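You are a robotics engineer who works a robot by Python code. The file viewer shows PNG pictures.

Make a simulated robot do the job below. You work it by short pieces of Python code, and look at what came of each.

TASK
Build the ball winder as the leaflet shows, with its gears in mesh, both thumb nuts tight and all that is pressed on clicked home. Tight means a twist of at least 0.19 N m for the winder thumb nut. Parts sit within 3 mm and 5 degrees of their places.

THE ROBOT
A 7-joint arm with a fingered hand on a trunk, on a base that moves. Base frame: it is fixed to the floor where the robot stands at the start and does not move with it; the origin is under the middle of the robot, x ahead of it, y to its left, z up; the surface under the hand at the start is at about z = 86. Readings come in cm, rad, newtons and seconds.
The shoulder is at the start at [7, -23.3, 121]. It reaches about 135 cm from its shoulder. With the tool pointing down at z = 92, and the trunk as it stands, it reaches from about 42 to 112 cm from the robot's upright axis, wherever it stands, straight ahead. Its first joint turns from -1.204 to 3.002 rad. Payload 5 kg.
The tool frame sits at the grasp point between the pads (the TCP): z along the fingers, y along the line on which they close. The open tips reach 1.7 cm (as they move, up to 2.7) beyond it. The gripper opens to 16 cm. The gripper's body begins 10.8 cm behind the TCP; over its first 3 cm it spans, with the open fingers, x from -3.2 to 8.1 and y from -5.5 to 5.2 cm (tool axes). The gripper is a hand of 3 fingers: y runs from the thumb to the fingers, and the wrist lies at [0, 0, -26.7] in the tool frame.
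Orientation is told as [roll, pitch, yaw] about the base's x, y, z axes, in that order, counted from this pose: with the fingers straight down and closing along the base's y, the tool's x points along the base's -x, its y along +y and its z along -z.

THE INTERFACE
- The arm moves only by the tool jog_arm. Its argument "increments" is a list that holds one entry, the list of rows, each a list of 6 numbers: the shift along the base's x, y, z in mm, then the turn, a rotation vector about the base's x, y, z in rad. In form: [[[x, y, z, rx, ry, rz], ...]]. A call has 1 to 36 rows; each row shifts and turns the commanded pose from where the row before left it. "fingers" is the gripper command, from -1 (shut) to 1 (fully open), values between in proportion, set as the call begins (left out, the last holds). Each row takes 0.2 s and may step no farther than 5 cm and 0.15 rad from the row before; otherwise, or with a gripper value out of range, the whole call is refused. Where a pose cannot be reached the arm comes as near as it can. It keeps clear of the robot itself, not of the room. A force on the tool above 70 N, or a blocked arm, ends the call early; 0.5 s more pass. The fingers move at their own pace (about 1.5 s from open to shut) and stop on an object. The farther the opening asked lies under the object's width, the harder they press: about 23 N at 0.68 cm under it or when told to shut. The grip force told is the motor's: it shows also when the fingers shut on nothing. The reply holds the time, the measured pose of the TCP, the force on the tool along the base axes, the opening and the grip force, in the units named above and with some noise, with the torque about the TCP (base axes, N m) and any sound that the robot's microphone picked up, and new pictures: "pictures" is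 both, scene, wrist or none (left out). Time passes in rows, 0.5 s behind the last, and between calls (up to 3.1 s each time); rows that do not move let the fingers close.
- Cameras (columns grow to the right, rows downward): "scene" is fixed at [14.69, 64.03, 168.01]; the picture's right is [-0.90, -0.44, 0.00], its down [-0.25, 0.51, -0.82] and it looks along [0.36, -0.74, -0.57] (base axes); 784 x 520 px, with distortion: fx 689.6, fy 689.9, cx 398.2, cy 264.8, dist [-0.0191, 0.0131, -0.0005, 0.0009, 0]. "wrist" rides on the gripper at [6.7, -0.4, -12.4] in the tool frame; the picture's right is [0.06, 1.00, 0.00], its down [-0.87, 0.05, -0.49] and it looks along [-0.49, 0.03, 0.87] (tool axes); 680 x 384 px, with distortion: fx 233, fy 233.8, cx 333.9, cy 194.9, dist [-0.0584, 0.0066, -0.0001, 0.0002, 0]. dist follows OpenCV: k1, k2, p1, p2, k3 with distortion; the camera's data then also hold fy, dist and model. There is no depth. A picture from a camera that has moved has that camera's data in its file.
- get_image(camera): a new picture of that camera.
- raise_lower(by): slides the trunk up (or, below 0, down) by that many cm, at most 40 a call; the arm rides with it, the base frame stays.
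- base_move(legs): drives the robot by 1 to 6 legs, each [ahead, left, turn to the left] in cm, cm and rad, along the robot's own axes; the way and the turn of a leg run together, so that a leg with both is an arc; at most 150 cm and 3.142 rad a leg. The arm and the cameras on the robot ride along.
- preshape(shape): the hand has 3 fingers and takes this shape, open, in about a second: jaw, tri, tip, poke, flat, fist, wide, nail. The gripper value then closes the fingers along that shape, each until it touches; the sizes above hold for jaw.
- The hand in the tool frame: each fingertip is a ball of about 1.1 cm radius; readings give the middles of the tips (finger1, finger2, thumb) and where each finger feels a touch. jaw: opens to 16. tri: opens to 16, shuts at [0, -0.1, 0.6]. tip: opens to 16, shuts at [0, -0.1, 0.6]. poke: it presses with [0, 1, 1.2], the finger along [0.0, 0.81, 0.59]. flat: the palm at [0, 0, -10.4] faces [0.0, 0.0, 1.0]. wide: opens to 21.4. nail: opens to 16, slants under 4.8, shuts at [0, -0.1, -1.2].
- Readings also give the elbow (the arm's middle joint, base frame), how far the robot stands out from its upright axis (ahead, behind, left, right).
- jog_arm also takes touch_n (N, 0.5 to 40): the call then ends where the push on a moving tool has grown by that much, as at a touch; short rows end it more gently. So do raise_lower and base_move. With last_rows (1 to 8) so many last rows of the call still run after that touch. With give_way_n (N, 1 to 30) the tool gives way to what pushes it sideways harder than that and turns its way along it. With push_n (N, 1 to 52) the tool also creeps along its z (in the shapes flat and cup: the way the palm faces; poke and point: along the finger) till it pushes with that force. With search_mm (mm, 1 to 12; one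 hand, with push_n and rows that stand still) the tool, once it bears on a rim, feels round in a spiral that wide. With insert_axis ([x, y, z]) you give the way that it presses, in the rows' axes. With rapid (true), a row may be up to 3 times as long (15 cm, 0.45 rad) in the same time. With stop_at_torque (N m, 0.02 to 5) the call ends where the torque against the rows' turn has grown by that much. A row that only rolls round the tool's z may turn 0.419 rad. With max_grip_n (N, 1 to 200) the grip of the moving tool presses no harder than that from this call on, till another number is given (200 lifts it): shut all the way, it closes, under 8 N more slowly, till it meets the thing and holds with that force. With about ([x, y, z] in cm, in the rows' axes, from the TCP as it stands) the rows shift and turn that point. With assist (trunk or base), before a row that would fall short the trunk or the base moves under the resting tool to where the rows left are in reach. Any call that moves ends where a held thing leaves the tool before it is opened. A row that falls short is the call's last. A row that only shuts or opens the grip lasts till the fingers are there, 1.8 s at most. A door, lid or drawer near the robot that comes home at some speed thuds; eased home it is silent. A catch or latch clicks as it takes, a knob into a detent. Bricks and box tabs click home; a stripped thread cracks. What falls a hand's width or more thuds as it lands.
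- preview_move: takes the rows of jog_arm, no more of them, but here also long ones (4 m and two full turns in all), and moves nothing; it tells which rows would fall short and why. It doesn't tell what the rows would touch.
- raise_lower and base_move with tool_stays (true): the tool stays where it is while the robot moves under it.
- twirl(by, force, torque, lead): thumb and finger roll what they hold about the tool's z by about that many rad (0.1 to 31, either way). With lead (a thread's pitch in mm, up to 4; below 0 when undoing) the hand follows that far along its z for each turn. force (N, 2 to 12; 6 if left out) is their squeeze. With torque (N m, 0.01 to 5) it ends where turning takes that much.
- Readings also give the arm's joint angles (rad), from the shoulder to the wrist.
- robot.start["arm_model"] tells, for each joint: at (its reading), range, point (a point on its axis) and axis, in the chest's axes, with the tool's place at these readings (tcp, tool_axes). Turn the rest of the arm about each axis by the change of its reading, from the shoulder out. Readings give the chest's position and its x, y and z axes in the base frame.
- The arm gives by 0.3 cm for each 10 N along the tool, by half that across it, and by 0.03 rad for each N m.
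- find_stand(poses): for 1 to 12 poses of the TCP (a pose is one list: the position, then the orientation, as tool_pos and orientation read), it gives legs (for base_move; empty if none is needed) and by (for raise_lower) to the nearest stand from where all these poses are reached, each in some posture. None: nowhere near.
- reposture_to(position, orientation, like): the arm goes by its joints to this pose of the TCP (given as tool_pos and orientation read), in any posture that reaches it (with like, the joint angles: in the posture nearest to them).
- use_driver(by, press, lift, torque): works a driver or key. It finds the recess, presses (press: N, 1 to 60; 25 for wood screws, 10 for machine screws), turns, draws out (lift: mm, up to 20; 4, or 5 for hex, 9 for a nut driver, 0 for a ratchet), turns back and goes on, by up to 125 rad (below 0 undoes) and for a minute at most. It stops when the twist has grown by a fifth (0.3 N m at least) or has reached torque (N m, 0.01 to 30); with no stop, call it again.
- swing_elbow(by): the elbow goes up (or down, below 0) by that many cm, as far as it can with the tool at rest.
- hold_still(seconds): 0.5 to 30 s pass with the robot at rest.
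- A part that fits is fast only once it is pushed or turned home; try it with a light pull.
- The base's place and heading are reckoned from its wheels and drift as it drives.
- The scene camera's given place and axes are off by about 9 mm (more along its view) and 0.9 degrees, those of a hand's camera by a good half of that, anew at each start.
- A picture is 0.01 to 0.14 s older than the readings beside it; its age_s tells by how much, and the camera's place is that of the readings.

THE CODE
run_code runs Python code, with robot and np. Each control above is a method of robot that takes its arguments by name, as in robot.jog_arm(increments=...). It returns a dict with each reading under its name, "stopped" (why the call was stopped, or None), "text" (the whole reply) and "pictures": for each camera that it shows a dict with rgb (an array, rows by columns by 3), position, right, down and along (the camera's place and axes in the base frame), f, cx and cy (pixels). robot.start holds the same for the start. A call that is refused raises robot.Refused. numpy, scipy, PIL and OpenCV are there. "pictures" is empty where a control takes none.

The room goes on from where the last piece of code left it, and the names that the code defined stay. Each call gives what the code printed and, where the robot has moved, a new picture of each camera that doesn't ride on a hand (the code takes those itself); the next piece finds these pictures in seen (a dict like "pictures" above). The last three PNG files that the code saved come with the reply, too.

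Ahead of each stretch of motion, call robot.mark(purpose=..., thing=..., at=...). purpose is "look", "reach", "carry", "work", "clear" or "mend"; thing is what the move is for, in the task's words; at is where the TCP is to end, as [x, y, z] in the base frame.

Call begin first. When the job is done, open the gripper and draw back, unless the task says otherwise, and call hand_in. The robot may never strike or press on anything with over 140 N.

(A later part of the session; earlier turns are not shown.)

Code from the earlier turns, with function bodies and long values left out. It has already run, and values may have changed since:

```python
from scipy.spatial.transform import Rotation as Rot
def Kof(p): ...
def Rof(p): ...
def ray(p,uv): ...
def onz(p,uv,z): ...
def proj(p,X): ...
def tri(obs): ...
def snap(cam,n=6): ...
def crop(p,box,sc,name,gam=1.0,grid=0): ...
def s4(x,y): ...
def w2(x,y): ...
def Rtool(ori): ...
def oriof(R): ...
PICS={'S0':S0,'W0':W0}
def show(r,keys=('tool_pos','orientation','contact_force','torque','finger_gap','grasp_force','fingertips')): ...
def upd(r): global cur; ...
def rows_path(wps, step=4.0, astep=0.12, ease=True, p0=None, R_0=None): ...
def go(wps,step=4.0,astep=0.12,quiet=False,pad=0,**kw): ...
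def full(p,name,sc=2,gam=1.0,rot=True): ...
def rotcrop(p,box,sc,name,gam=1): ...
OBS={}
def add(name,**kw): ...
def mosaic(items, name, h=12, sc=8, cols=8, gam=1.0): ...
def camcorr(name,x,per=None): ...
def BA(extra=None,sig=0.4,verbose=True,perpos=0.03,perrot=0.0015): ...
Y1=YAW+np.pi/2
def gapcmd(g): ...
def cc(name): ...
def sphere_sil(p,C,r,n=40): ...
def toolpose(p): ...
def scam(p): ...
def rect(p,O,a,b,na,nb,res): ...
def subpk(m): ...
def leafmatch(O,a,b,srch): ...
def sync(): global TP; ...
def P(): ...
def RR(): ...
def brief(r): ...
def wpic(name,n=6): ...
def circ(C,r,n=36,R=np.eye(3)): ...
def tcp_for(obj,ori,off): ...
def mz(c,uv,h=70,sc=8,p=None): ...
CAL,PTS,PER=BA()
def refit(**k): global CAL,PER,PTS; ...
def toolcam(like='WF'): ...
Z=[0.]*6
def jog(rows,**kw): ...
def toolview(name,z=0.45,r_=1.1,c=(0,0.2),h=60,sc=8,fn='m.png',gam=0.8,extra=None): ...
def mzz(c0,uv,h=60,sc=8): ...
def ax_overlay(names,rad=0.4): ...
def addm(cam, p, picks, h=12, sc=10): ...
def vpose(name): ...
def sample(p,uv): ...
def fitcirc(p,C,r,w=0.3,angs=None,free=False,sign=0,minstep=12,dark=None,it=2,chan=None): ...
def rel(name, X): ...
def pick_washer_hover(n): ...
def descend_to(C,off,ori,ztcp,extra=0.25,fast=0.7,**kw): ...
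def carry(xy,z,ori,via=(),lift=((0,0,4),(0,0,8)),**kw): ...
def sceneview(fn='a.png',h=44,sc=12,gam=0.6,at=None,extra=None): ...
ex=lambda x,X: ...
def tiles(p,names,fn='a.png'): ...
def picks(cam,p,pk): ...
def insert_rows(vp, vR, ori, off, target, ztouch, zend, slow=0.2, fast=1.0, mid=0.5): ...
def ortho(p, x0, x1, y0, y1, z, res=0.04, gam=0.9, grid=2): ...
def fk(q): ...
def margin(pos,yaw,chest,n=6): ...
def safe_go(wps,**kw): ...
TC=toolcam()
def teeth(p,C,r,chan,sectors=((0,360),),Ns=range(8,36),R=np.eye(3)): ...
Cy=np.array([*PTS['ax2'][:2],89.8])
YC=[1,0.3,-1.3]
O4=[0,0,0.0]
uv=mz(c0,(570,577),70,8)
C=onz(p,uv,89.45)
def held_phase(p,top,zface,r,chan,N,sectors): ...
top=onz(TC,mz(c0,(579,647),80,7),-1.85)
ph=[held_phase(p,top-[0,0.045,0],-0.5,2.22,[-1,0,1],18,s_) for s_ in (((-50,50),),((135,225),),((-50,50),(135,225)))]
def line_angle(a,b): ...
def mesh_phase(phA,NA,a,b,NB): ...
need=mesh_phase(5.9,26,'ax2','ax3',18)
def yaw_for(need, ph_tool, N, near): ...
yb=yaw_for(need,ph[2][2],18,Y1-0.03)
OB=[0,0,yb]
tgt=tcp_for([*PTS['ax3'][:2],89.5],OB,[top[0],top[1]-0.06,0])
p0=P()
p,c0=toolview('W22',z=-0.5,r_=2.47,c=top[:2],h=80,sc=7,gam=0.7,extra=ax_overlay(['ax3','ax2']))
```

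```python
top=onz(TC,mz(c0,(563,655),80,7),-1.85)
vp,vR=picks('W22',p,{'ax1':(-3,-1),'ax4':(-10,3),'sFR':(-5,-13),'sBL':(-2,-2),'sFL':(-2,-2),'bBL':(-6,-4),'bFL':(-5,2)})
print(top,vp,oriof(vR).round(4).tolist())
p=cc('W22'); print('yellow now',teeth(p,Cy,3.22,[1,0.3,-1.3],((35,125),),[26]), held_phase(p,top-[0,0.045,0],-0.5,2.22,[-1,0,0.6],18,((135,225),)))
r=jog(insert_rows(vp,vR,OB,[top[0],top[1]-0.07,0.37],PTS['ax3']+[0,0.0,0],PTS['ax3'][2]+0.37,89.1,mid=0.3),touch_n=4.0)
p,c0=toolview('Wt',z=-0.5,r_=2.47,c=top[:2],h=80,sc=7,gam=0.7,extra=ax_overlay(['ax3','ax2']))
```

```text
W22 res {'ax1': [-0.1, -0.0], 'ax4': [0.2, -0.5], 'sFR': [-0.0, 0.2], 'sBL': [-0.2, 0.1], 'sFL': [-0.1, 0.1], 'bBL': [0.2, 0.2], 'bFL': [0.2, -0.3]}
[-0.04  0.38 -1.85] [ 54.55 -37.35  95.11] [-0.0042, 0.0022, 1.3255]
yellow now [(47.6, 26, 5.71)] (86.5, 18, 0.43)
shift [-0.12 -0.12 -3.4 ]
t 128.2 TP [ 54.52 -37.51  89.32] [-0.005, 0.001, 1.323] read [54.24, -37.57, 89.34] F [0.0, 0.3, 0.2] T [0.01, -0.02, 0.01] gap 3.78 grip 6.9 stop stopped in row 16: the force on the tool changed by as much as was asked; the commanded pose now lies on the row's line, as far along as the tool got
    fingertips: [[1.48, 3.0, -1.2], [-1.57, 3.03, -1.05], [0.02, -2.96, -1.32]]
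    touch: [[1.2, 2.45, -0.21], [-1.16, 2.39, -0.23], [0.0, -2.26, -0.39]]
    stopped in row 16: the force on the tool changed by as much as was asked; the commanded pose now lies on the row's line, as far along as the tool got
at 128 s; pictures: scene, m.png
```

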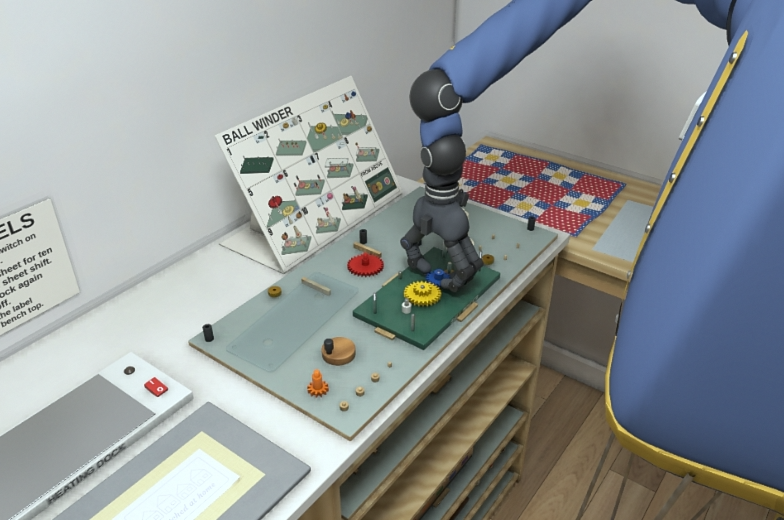

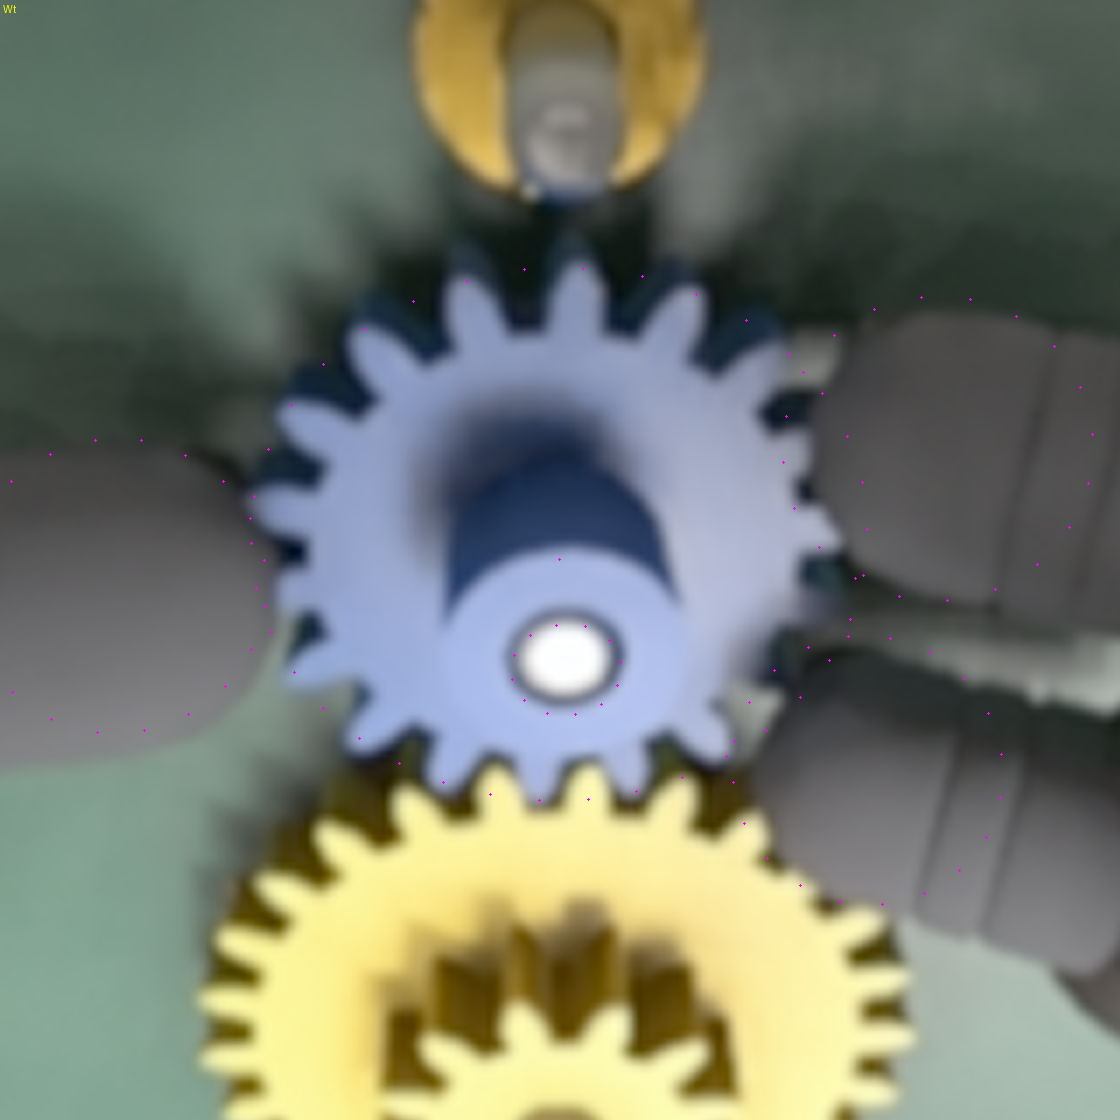

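```python
robot.mark(purpose='clear',thing='blue gear',at=[54.4,-37.5,95])
r=jog([[0,0,1.0,0,0,0],Z],fingers=gapcmd(4.9),max_grip_n=200)
p,c0=toolview('W23',z=-0.5,r_=2.47,c=top[:2],h=80,sc=7,gam=0.7,extra=ax_overlay(['ax3','ax2']))
Cb=onz(p,mz(c0,(563,655),80,7),91.25); print(Cb,PTS['ax3'])
phb=teeth(p,[*PTS['ax3'][:2],89.8],2.22,[-0.3,0,1],((-150,-50),),[18]); print('blue',phb,'yellow',teeth(p,Cy,3.22,YC,((-170,-120),(-80,-30)),[26]))
q=cc('W15'); pho=teeth(q,[*PTS['otop'][:2],88.0],1.48,[1,0,-1]); print('orange',pho,PTS['otop'])
need=mesh_phase(phb[0][2],18,'ax3','ax4',12); print(need)
dl=(need-pho[0][2])%30; print('turns that mesh',[dl+30*k for k in range(2,6)])
```

```text
t 129.0 TP [ 54.53 -37.51  89.34] [-0.005, 0.001, 1.323] read [54.26, -37.57, 89.36] F [0.3, 0.3, -0.5] T [-0.05, -0.01, 0.0] gap 4.89 grip 0.1 stop None
    fingertips: [[1.51, 3.37, -1.07], [-1.49, 3.37, -1.14], [-0.03, -3.38, -1.24]]
[ 54.16 -37.41  91.25] [ 54.13 -37.35  91.34]
blue [(88.6, 18, -2.09)] yellow [(51.1, 26, 6.2)]
orange [(83.4, 12, -9.9), (16.1, 11, 3.4), (8.5, 9, -11.21)] [60.65 -3.45 91.5 ]
7.446647035714307
turns that mesh [np.float64(77.34664703571431), np.float64(107.34664703571431), np.float64(137.3466470357143), np.float64(167.3466470357143)]
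at 129 s; pictures: scene, m.png
```

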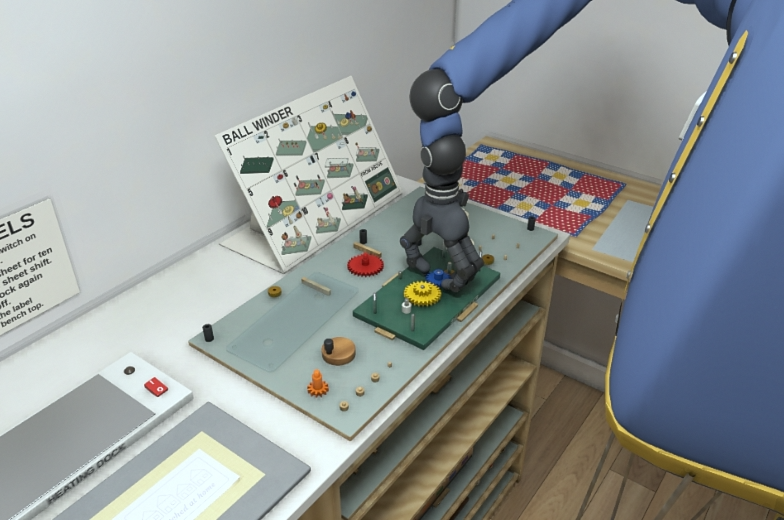

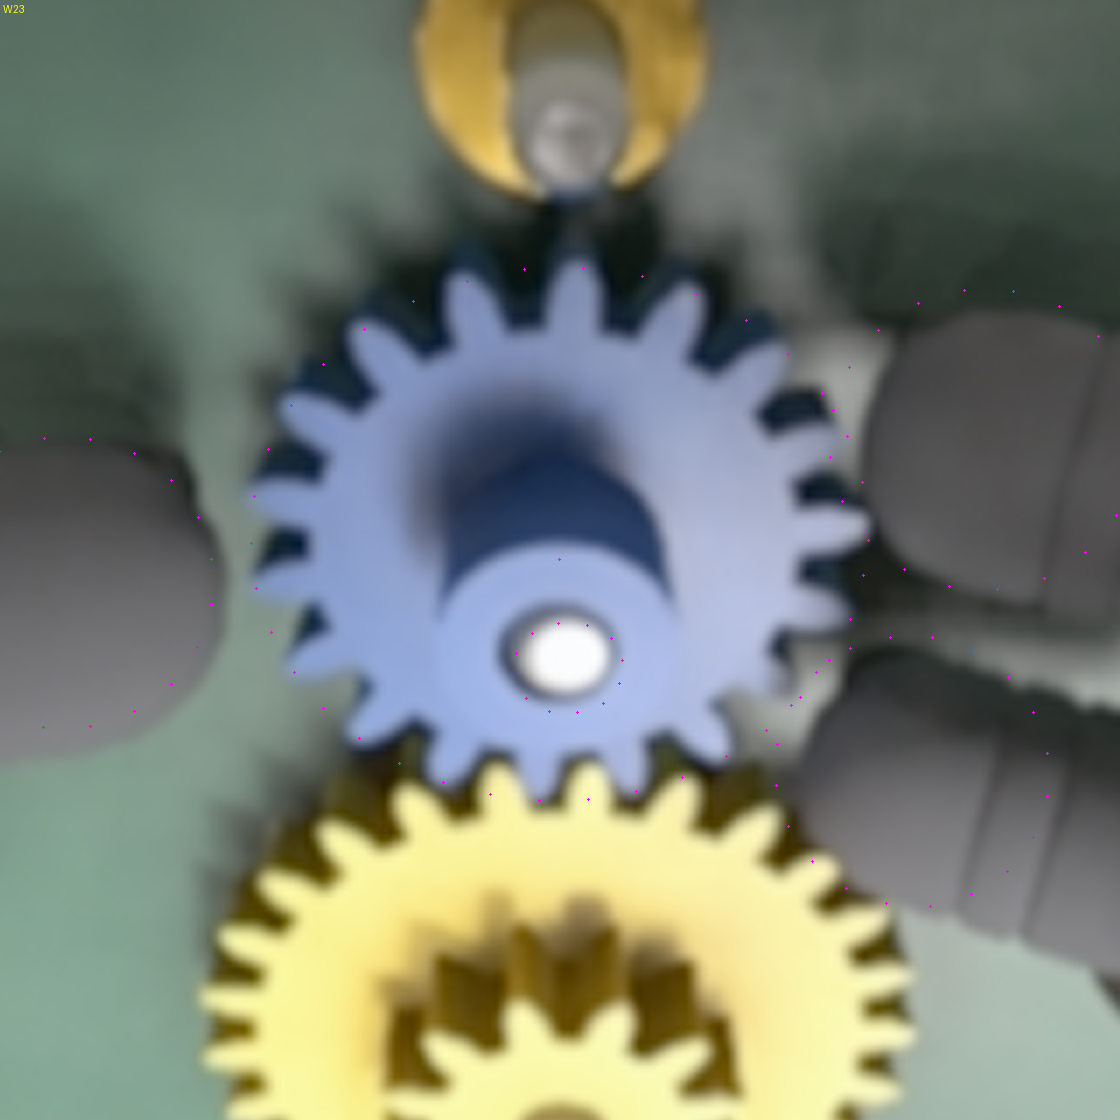

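```python
O5=[0,0,np.radians(-25)]
g=tcp_for([*PTS['otop'][:2],87.2],O5,[0,0.27,0])
robot.mark(purpose='reach',thing='orange gear',at=[float(x) for x in g])
p0=P(); r=safe_go([(p0+[0,0,3.5],OB),(p0+[0.5,2,6.5],OB),([58,-18,96.5],[0,0,0.4]),(g+[0,-2,8.5],O5),(g+[0,0,5.0],O5)],astep=0.14)
r=jog([Z],fingers=gapcmd(3.8)) if False else r
p=wpic('W24',10); PICS['Wh']=PICS['W24']
C,r_,pts,e=fitcirc(p,PTS['otop'],0.38,w=0.25,free=True); print(C,r_,e)
mosaic([(p,proj(p,PTS['otop']-[0,0,3])[0],'o',np.vstack([proj(p,pts),proj(p,circ([*C[:2],88.0],1.72))]))],'m.png',h=70,sc=8,gam=0.8)
```

```text
t 132.9 TP [60.3  -3.58 92.55] [0.004, -0.001, -0.433] read [60.25, -3.61, 92.37] F [-0.3, -0.2, -0.1] T [0.0, -0.01, -0.01] gap 4.9 grip 0.1 stop None
    fingertips: [[1.49, 3.46, -1.09], [-1.48, 3.5, -1.04], [0.05, -3.69, -1.23]]
[60.74 -3.37 91.5 ] 0.4382739711848815 0.004219090321283092
at 133 s; pictures: scene, m.png
```

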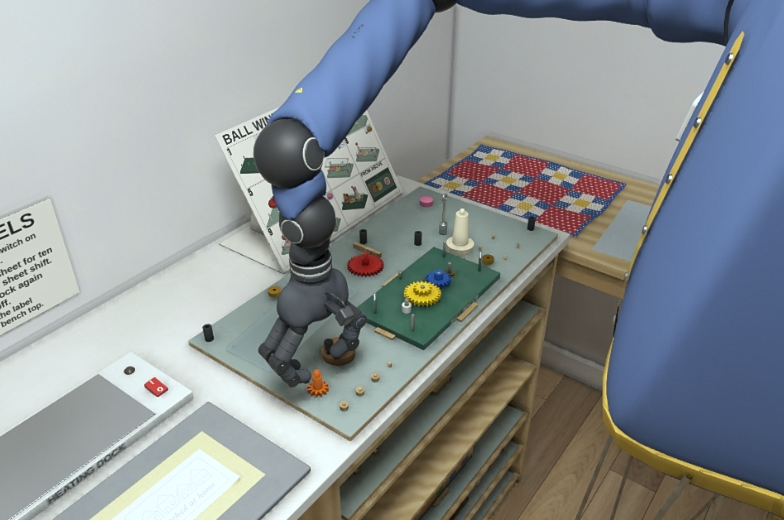

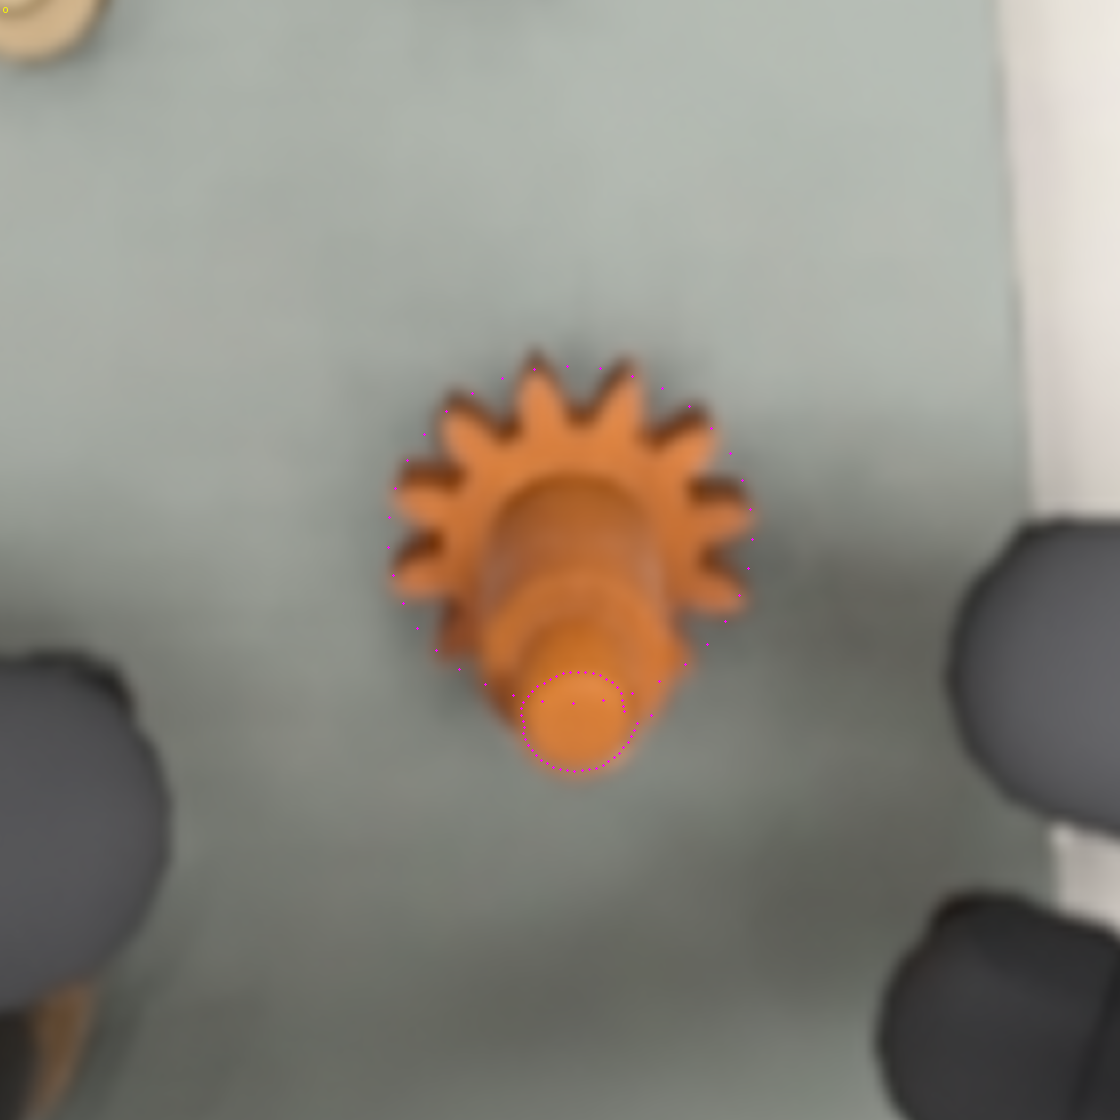

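```python
r=descend_to(C,(0,0.25),O5,87.45,extra=0.0,fast=1.0,touch_n=3.0,fingers=gapcmd(3.8))
p,c0=toolview('Wt',z=-0.55,r_=1.72,c=(0,0.25),h=70,sc=8,fn='m.png',gam=0.8)
```

```text
t 135.5 TP [60.77 -3.7  87.35] [0.006, -0.001, -0.433] read [60.59, -3.64, 87.3] F [0.3, -0.6, -0.3] T [0.01, -0.02, 0.02] gap 3.87 grip 0.1 stop None
    fingertips: [[1.55, 3.05, -1.21], [-1.55, 2.99, -1.09], [0.0, -3.22, -1.27]]
at 136 s; pictures: scene, m.png
```

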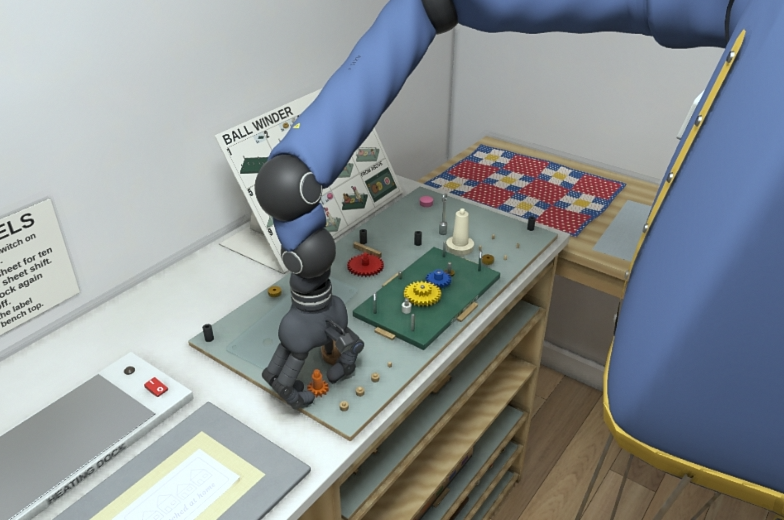

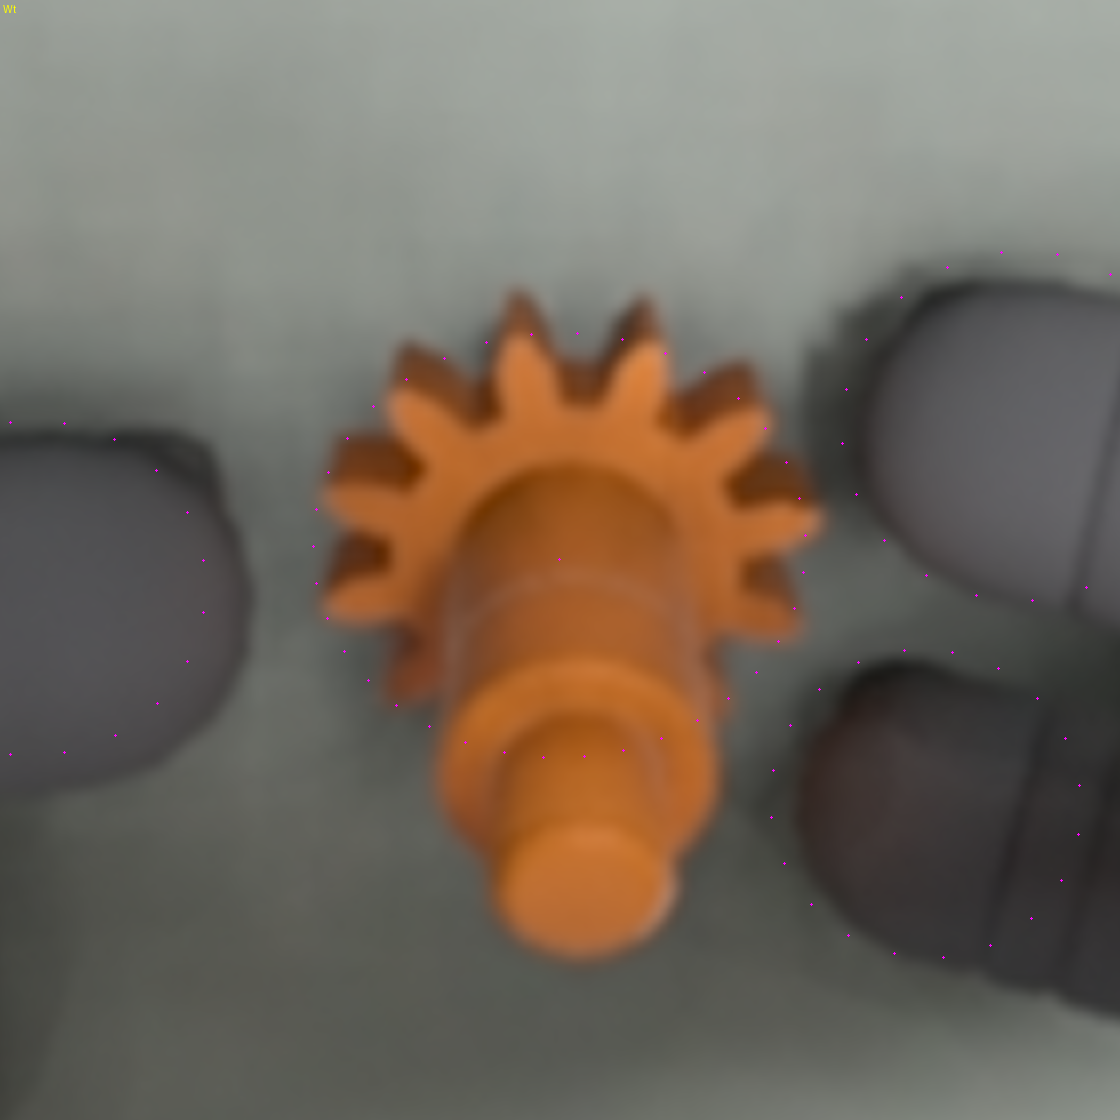

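```python
PICS['Wref']=PICS['Wt']
r=jog([Z,Z,Z],fingers=-1,max_grip_n=7)
p,c0=toolview('Wt',z=-0.55,r_=1.72,c=(0,0.25),h=70,sc=8,fn='a.png',gam=0.8)
r=jog([[0,0,4,0,0,0],[0,0,8,0,0,0]])
p,c0=toolview('Wt2',z=-0.55,r_=1.72,c=(0,0.25),h=70,sc=8,fn='m.png',gam=0.8)
```

```text
t 137.2 TP [60.72 -3.75 87.54] [0.006, 0.0, -0.436] read [60.76, -3.77, 87.4] F [0.2, -0.5, 2.7] T [0.02, 0.04, 0.02] gap 2.02 grip 6.7 stop None
    mean force: [-0.24, -0.03, 1.17]
    fingertips: [[1.55, 2.04, -1.19], [-1.51, 1.99, -1.15], [-0.01, -2.49, -1.3]]
    touch: [[1.29, 1.3, -0.6], [-1.0, 1.19, -0.26], [0.33, -1.75, -0.34]]
t 138.0 TP [60.63 -3.68 88.55] [0.006, -0.001, -0.432] read [60.64, -3.76, 88.54] F [-0.3, 0.2, 0.3] T [0.03, 0.02, -0.03] gap 1.98 grip 6.5 stop None
    fingertips: [[1.56, 1.88, -1.06], [-1.51, 1.99, -1.15], [-0.01, -2.49, -1.3]]
    touch: [[1.33, 1.25, -0.23], [-1.11, 1.26, -0.13], [0.21, -1.76, -0.32]]
at 138 s; pictures: scene, a.png, m.png
```

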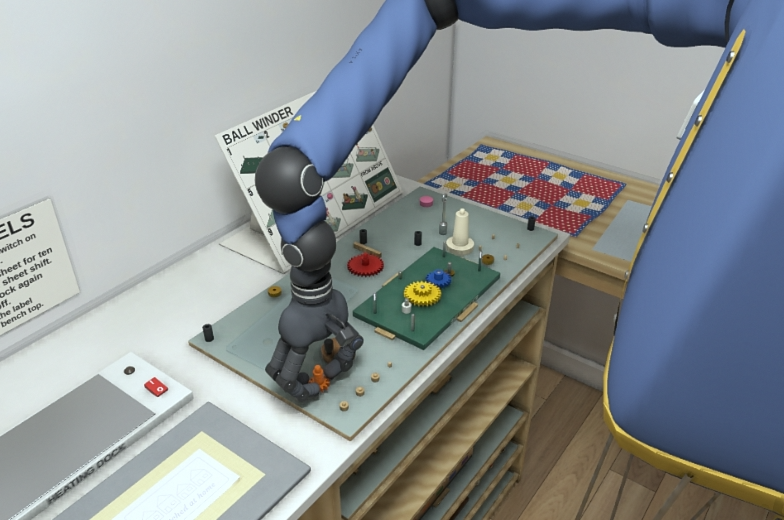

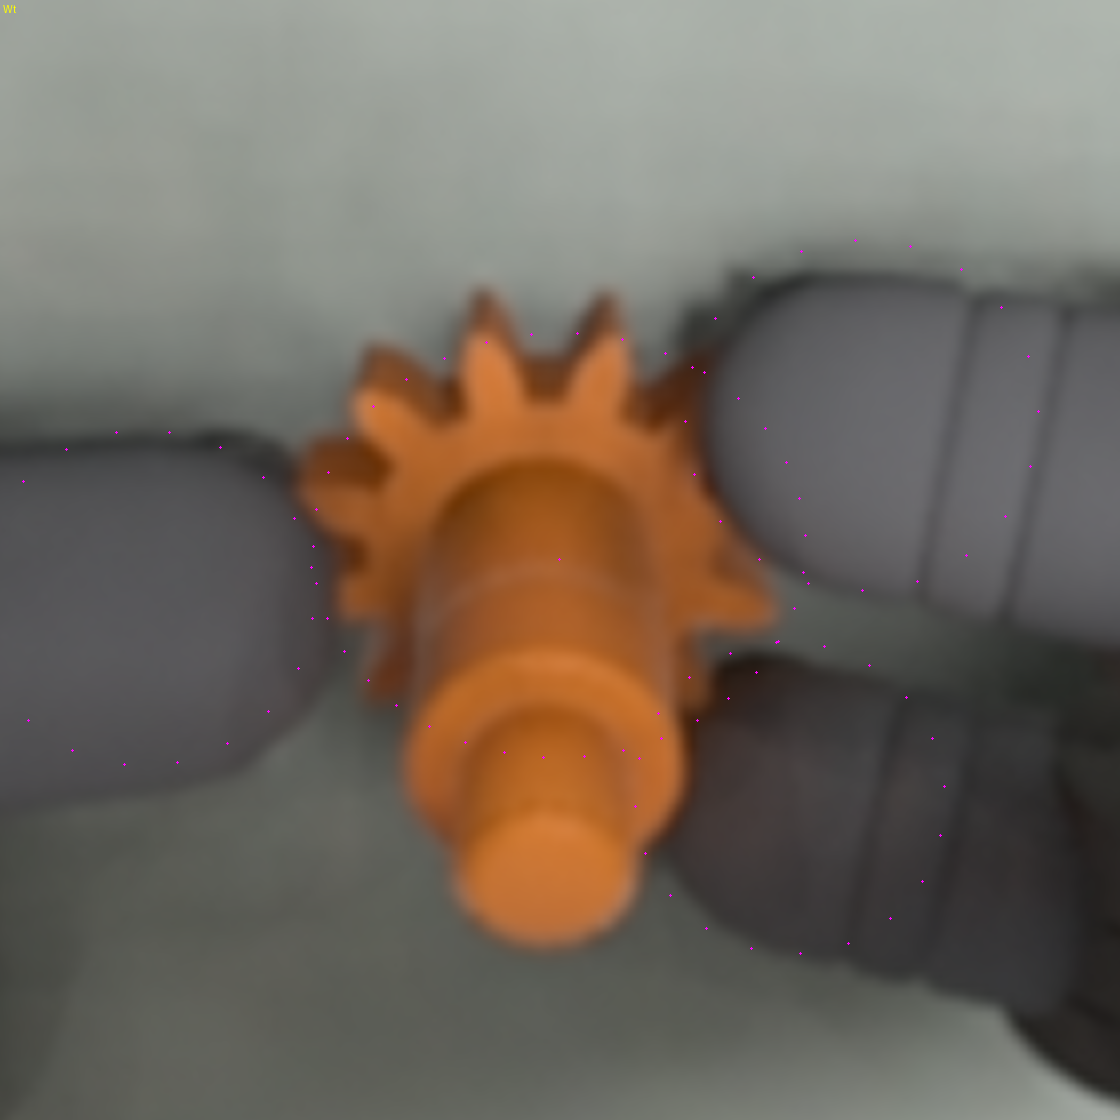

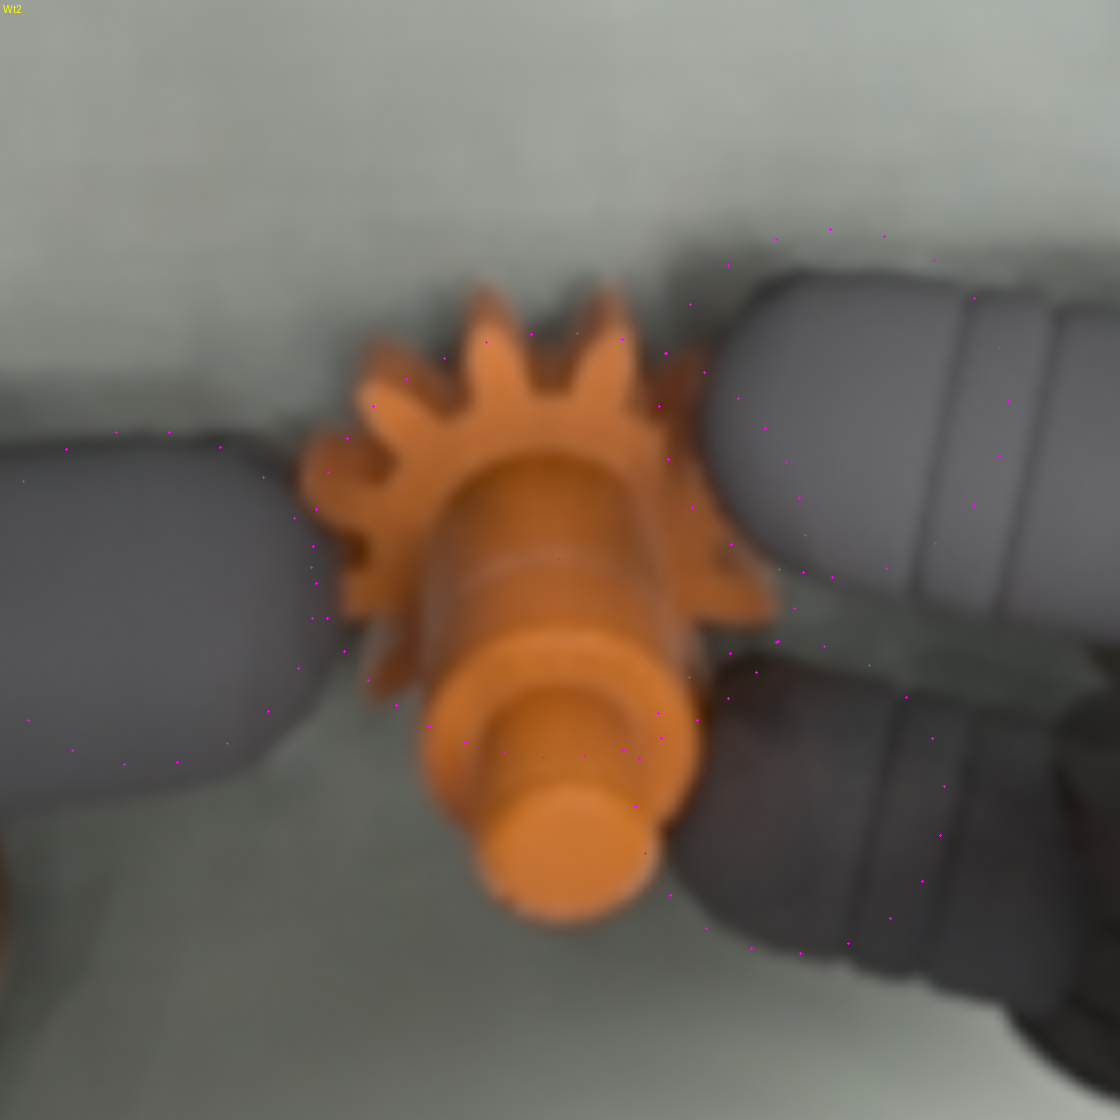

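```python
m8=lambda uv: mz(c0,uv,70,8)
tr=onz(TC,m8((547,882)),-4.05); fr=np.array([tr[0],tr[1],-0.5]); print('ref',tr)
fc=onz(TC,proj(TC,fr)[0]+np.array([5,-7])/8,-0.44); tp_=onz(TC,m8((568,856)),-3.99); ax=(fc-tp_)/np.linalg.norm(fc-tp_); print(fc,tp_,ax)
pho=held_phase(p,fc,-0.44,1.48,[1,0,-1],12,((-60,40),)); print(pho)
def upright(yaw,ax,frac=1.0):
    # tool orientation that points the held part's axis (tool frame, pointing down) straight down
    v=np.cross(ax,[0,0,1.]); ang=np.arcsin(np.linalg.norm(v))*frac
    return Rtool([0,0,yaw])@Rot.from_rotvec(v/(np.linalg.norm(v)+1e-12)*ang).as_matrix()
def Rt_(o): return Rtool(o) if np.ndim(o)==1 else o
_Rtool=Rtool
def Rtool(o): return np.array(o) if np.ndim(o)==2 else _Rtool(o)
need=mesh_phase(16.8,18,'ax3','ax4',12); yo=yaw_for(need,pho[2],12,np.radians(84)); print(need,np.degrees(yo))
RO=upright(yo,ax,0.8); bot=fc+0.8*ax
tgt=np.array([*PTS['ax4'][:2],89.0])-RO@bot
robot.mark(purpose='carry',thing='orange gear',at=[float(x) for x in tgt])
p0=P(); r=safe_go([(p0+[0,0,4],O5),(p0+[-0.5,-3,7.5],[0,0,-0.3]),([56,-26,96.5],[0,0,0.8]),([tgt[0],tgt[1],95.3],RO)],astep=0.14)
p,c0=toolview('W25',z=-0.55,r_=1.72,c=(0,0.25),h=70,sc=8,gam=0.8,extra=ax_overlay(['ax4','ax3']))
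tiles(p,['ax1','ax2','ax3','gst','sBL','sFL','sFR','sBR','bBL','bFL','bFR','bBR'])
```

```text
ref [ 0.09  0.14 -4.05]
[ 0.11  0.17 -0.44] [ 0.23  0.24 -3.99] [-0.03 -0.02  1.  ]
(66.3, 12, 11.5)
9.111647035714299 80.6116470357143
t 141.6 TP [ 53.97 -40.94  95.28] [0.01, 0.025, 1.403] read [53.73, -41.0, 95.09] F [-0.1, -0.1, 0.2] T [0.04, 0.02, -0.02] gap 1.98 grip 6.8 stop None
    fingertips: [[1.56, 1.88, -1.06], [-1.51, 1.99, -1.15], [-0.01, -2.39, -1.25]]
    touch: [[1.28, 1.25, -0.2], [-1.04, 1.29, -0.22], [0.28, -1.74, -0.25]]
['ax1', 'ax2', 'ax3', 'gst', 'sBL', 'sFL', 'sFR', 'sBR', 'bBL', 'bFL', 'bFR', 'bBR']
at 142 s; pictures: scene, m.png, a.png
```

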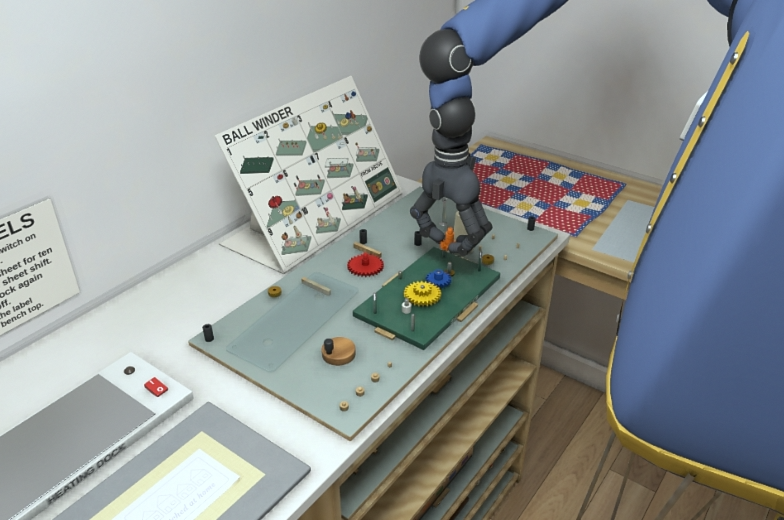

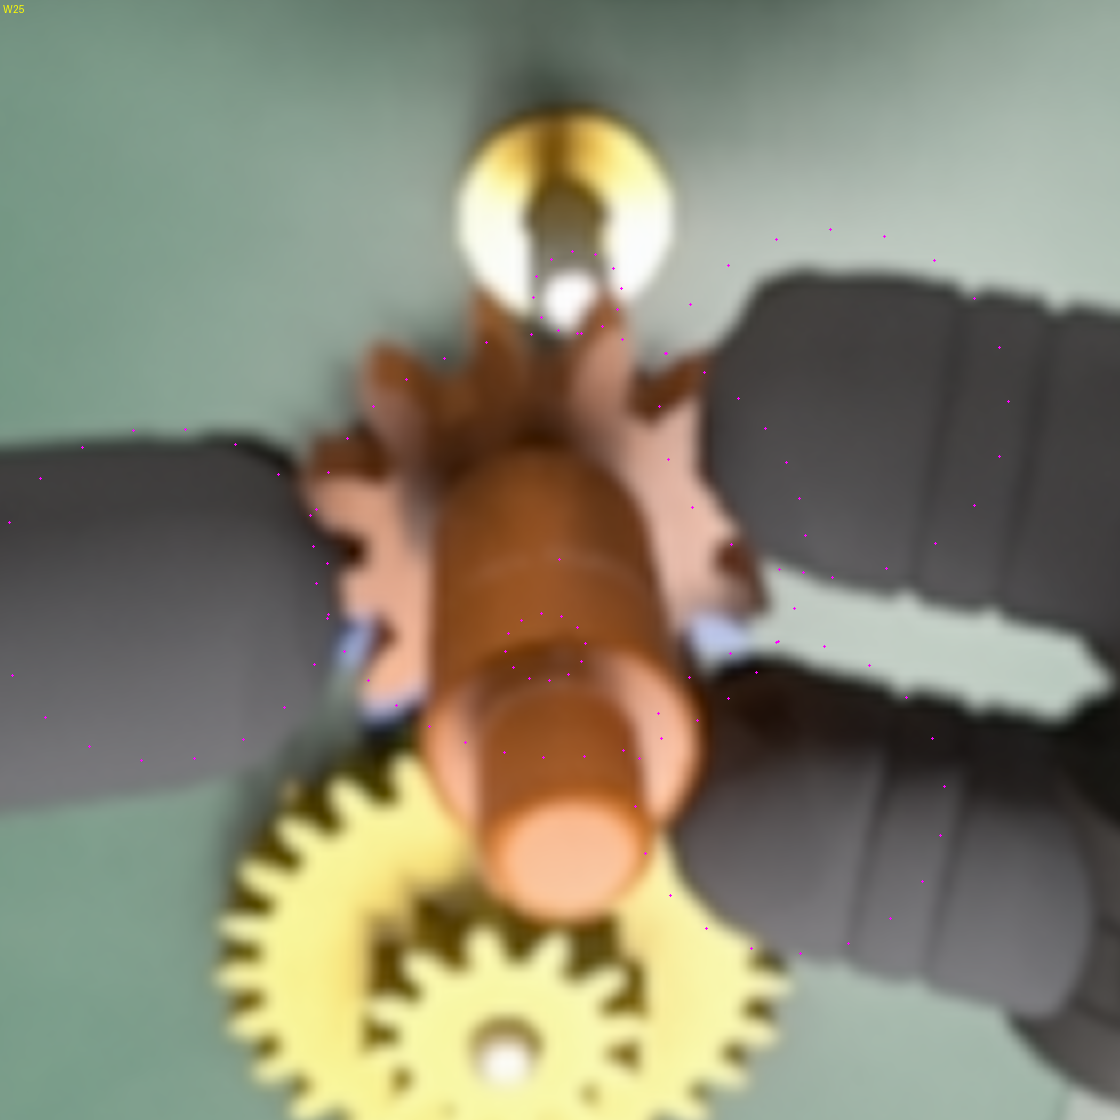

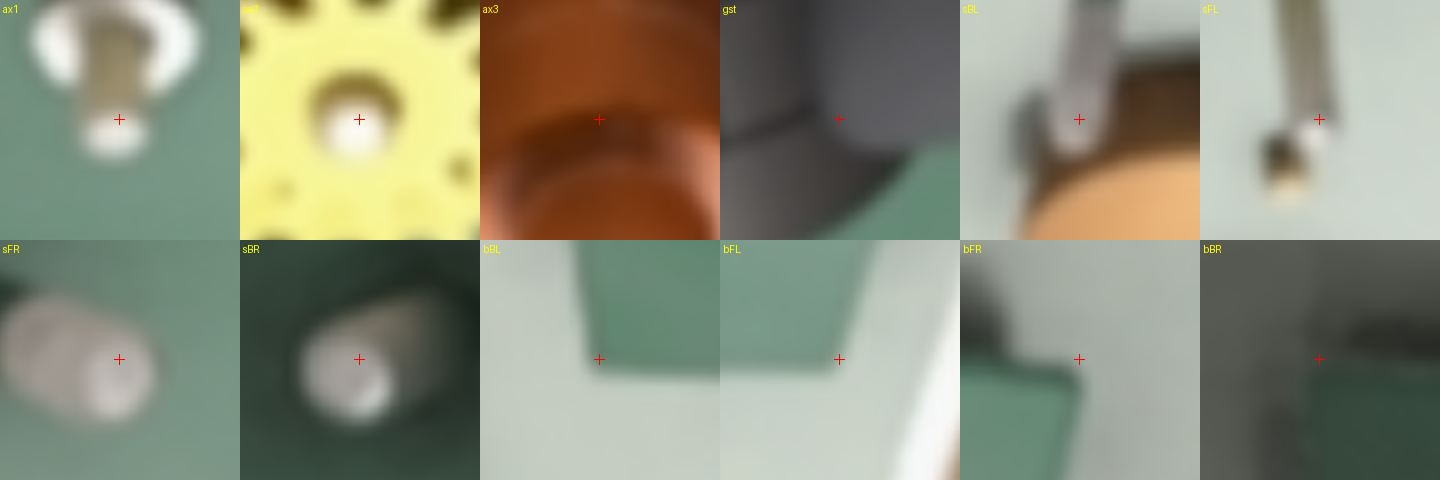

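```python
OBS.pop('otop',None)
vp,vR=picks('W25',p,{'ax1':(-5,15),'ax2':(-3,14),'sFR':(-2,25),'sBR':(-13,22),'sBL':(-8,15),'sFL':(-8,15),'bBL':(-10,15),'bFL':(-6,14),'bFR':(3,10)})
q=cc('W23'); c23=proj(TC,[-0.04,0.38,-0.5])[0]; Cb=onz(q,mz(c23,(559,650),80,7),91.2)
a1=teeth(q,[*Cb[:2],89.8],2.22,[-0.3,0,1],((-150,-50),),[18]); print(Cb,a1)
need=mesh_phase(a1[0][2],18,'ax3','ax4',12); yo=yaw_for(need,pho[2],12,np.radians(84)); print(need,np.degrees(yo))
RO=upright(yo,ax,0.8)
r=jog(insert_rows(vp,vR,RO,bot,PTS['ax4'],PTS['ax4'][2]+0.36,89.1,mid=0.3),touch_n=4.0)
p,c0=toolview('Wt',z=-0.55,r_=1.72,c=(0,0.25),h=70,sc=8,gam=0.8,extra=ax_overlay(['ax4','ax3']))
```

```text
W25 res {'ax1': [-0.1, 0.0], 'ax2': [-0.3, 0.2], 'sFR': [0.0, -0.2], 'sBR': [0.1, -0.2], 'sBL': [0.0, 0.1], 'sFL': [0.2, 0.0], 'bBL': [0.2, -0.2], 'bFL': [0.1, -0.1], 'bFR': [-0.2, 0.3]}
[ 54.18 -37.43  91.2 ] [(87.9, 18, -3.74)]
9.897665416299617 81.39766541629962
shift [-0.29  0.   -3.42]
t 145.8 TP [ 53.42 -40.98  89.78] [0.016, 0.027, 1.418] read [53.43, -41.14, 89.65] F [0.7, -0.2, 0.8] T [0.02, 0.0, -0.01] gap 1.98 grip 6.9 stop stopped in row 16: the force on the tool changed by as much as was asked; the commanded pose now lies on the row's line, as far along as the tool got
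    fingertips: [[1.52, 1.96, -1.18], [-1.49, 1.87, -1.22], [0.05, -2.49, -1.32]]
    touch: [[1.34, 1.27, -0.21], [-1.29, 1.25, -0.17], [0.09, -1.7, -0.2]]
    stopped in row 16: the force on the tool changed by as much as was asked; the commanded pose now lies on the row's line, as far along as the tool got
at 146 s; pictures: scene, m.png
```

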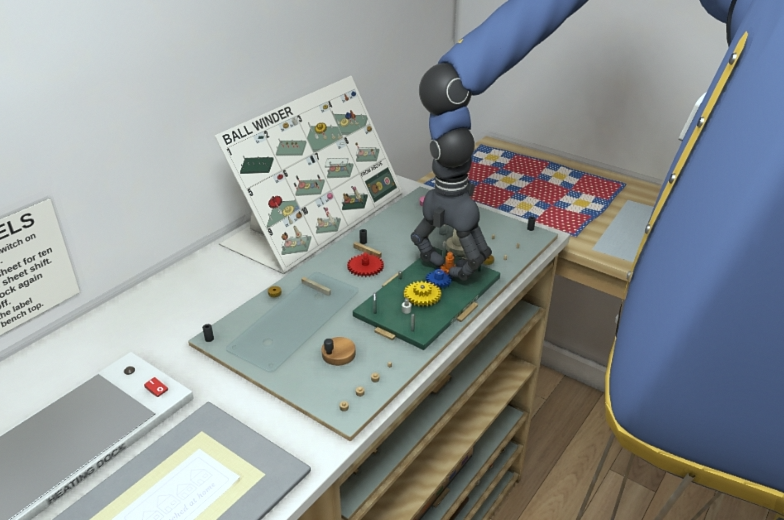

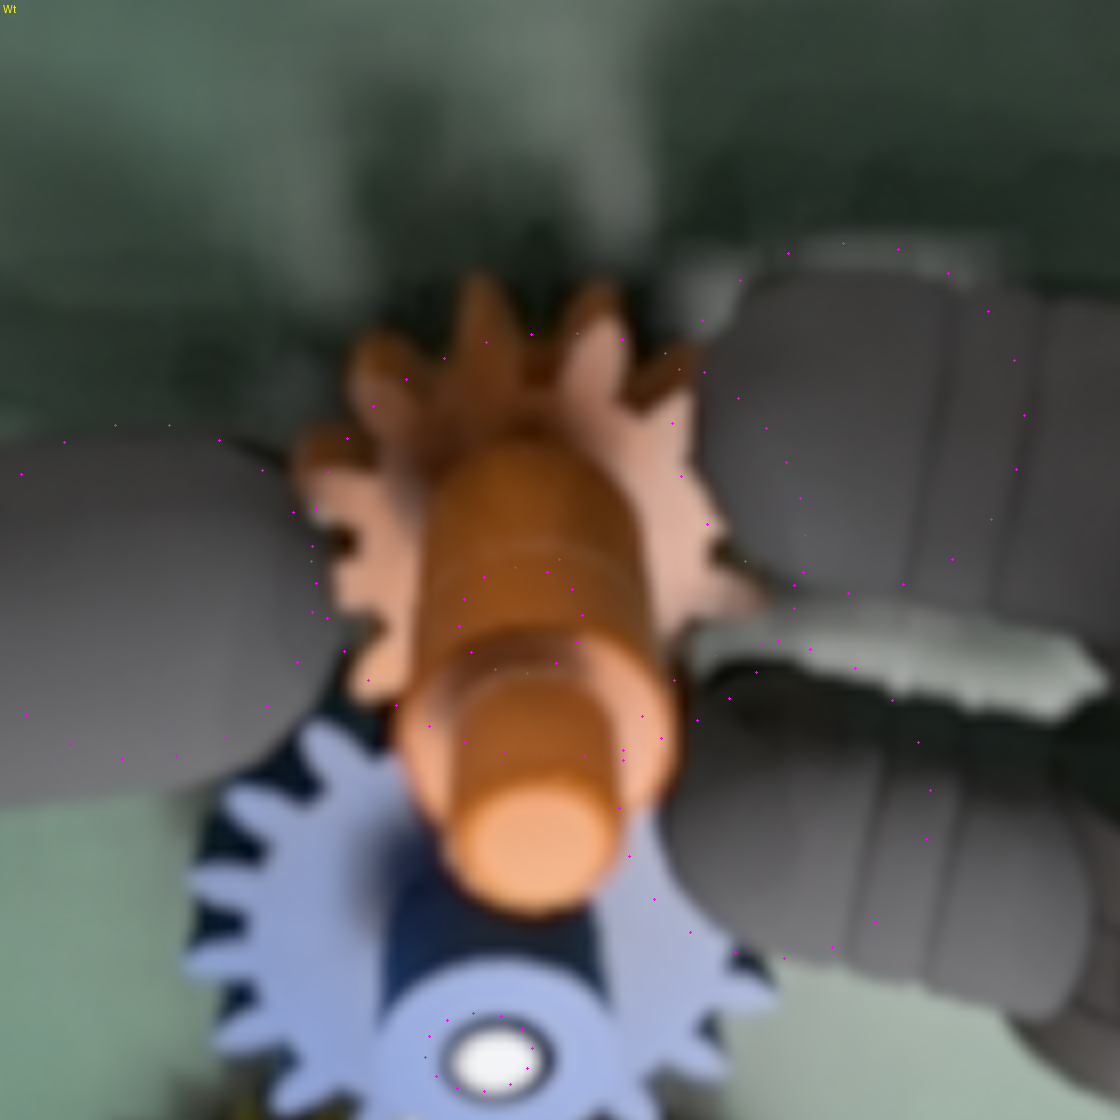

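```python
robot.mark(purpose='clear',thing='orange gear',at=[53.4,-41,96])
r=jog([[0,0,0.8,0,0,0],Z],fingers=gapcmd(3.4),max_grip_n=200)
p,c0=toolview('W26',z=-0.1,r_=1.72,c=(0.1,0.12),h=70,sc=8,gam=0.8,extra=lambda p: np.vstack([proj(p,circ([*PTS['ax4'][:2],93.35],0.48)),proj(p,circ([*PTS['ax4'][:2],89.8],1.72))]))
S=sceneview(at=PTS['ax4'],h=36,sc=14,gam=0.8,extra=np.vstack([circ([*PTS['ax4'][:2],93.35],0.48,8),circ([*PTS['ax4'][:2],89.8],1.72,16)]))
```

```text
t 147.2 TP [ 53.81 -40.99  89.85] [0.011, 0.027, 1.416] read [53.39, -41.12, 89.6] F [0.7, 0.1, -0.2] T [0.0, 0.03, -0.02] gap 3.3 grip 0.0 stop None
    fingertips: [[1.48, 2.7, -1.0], [-1.5, 2.67, -1.07], [0.0, -2.87, -1.28]]
at 147 s; pictures: scene, m.png, a.png
```

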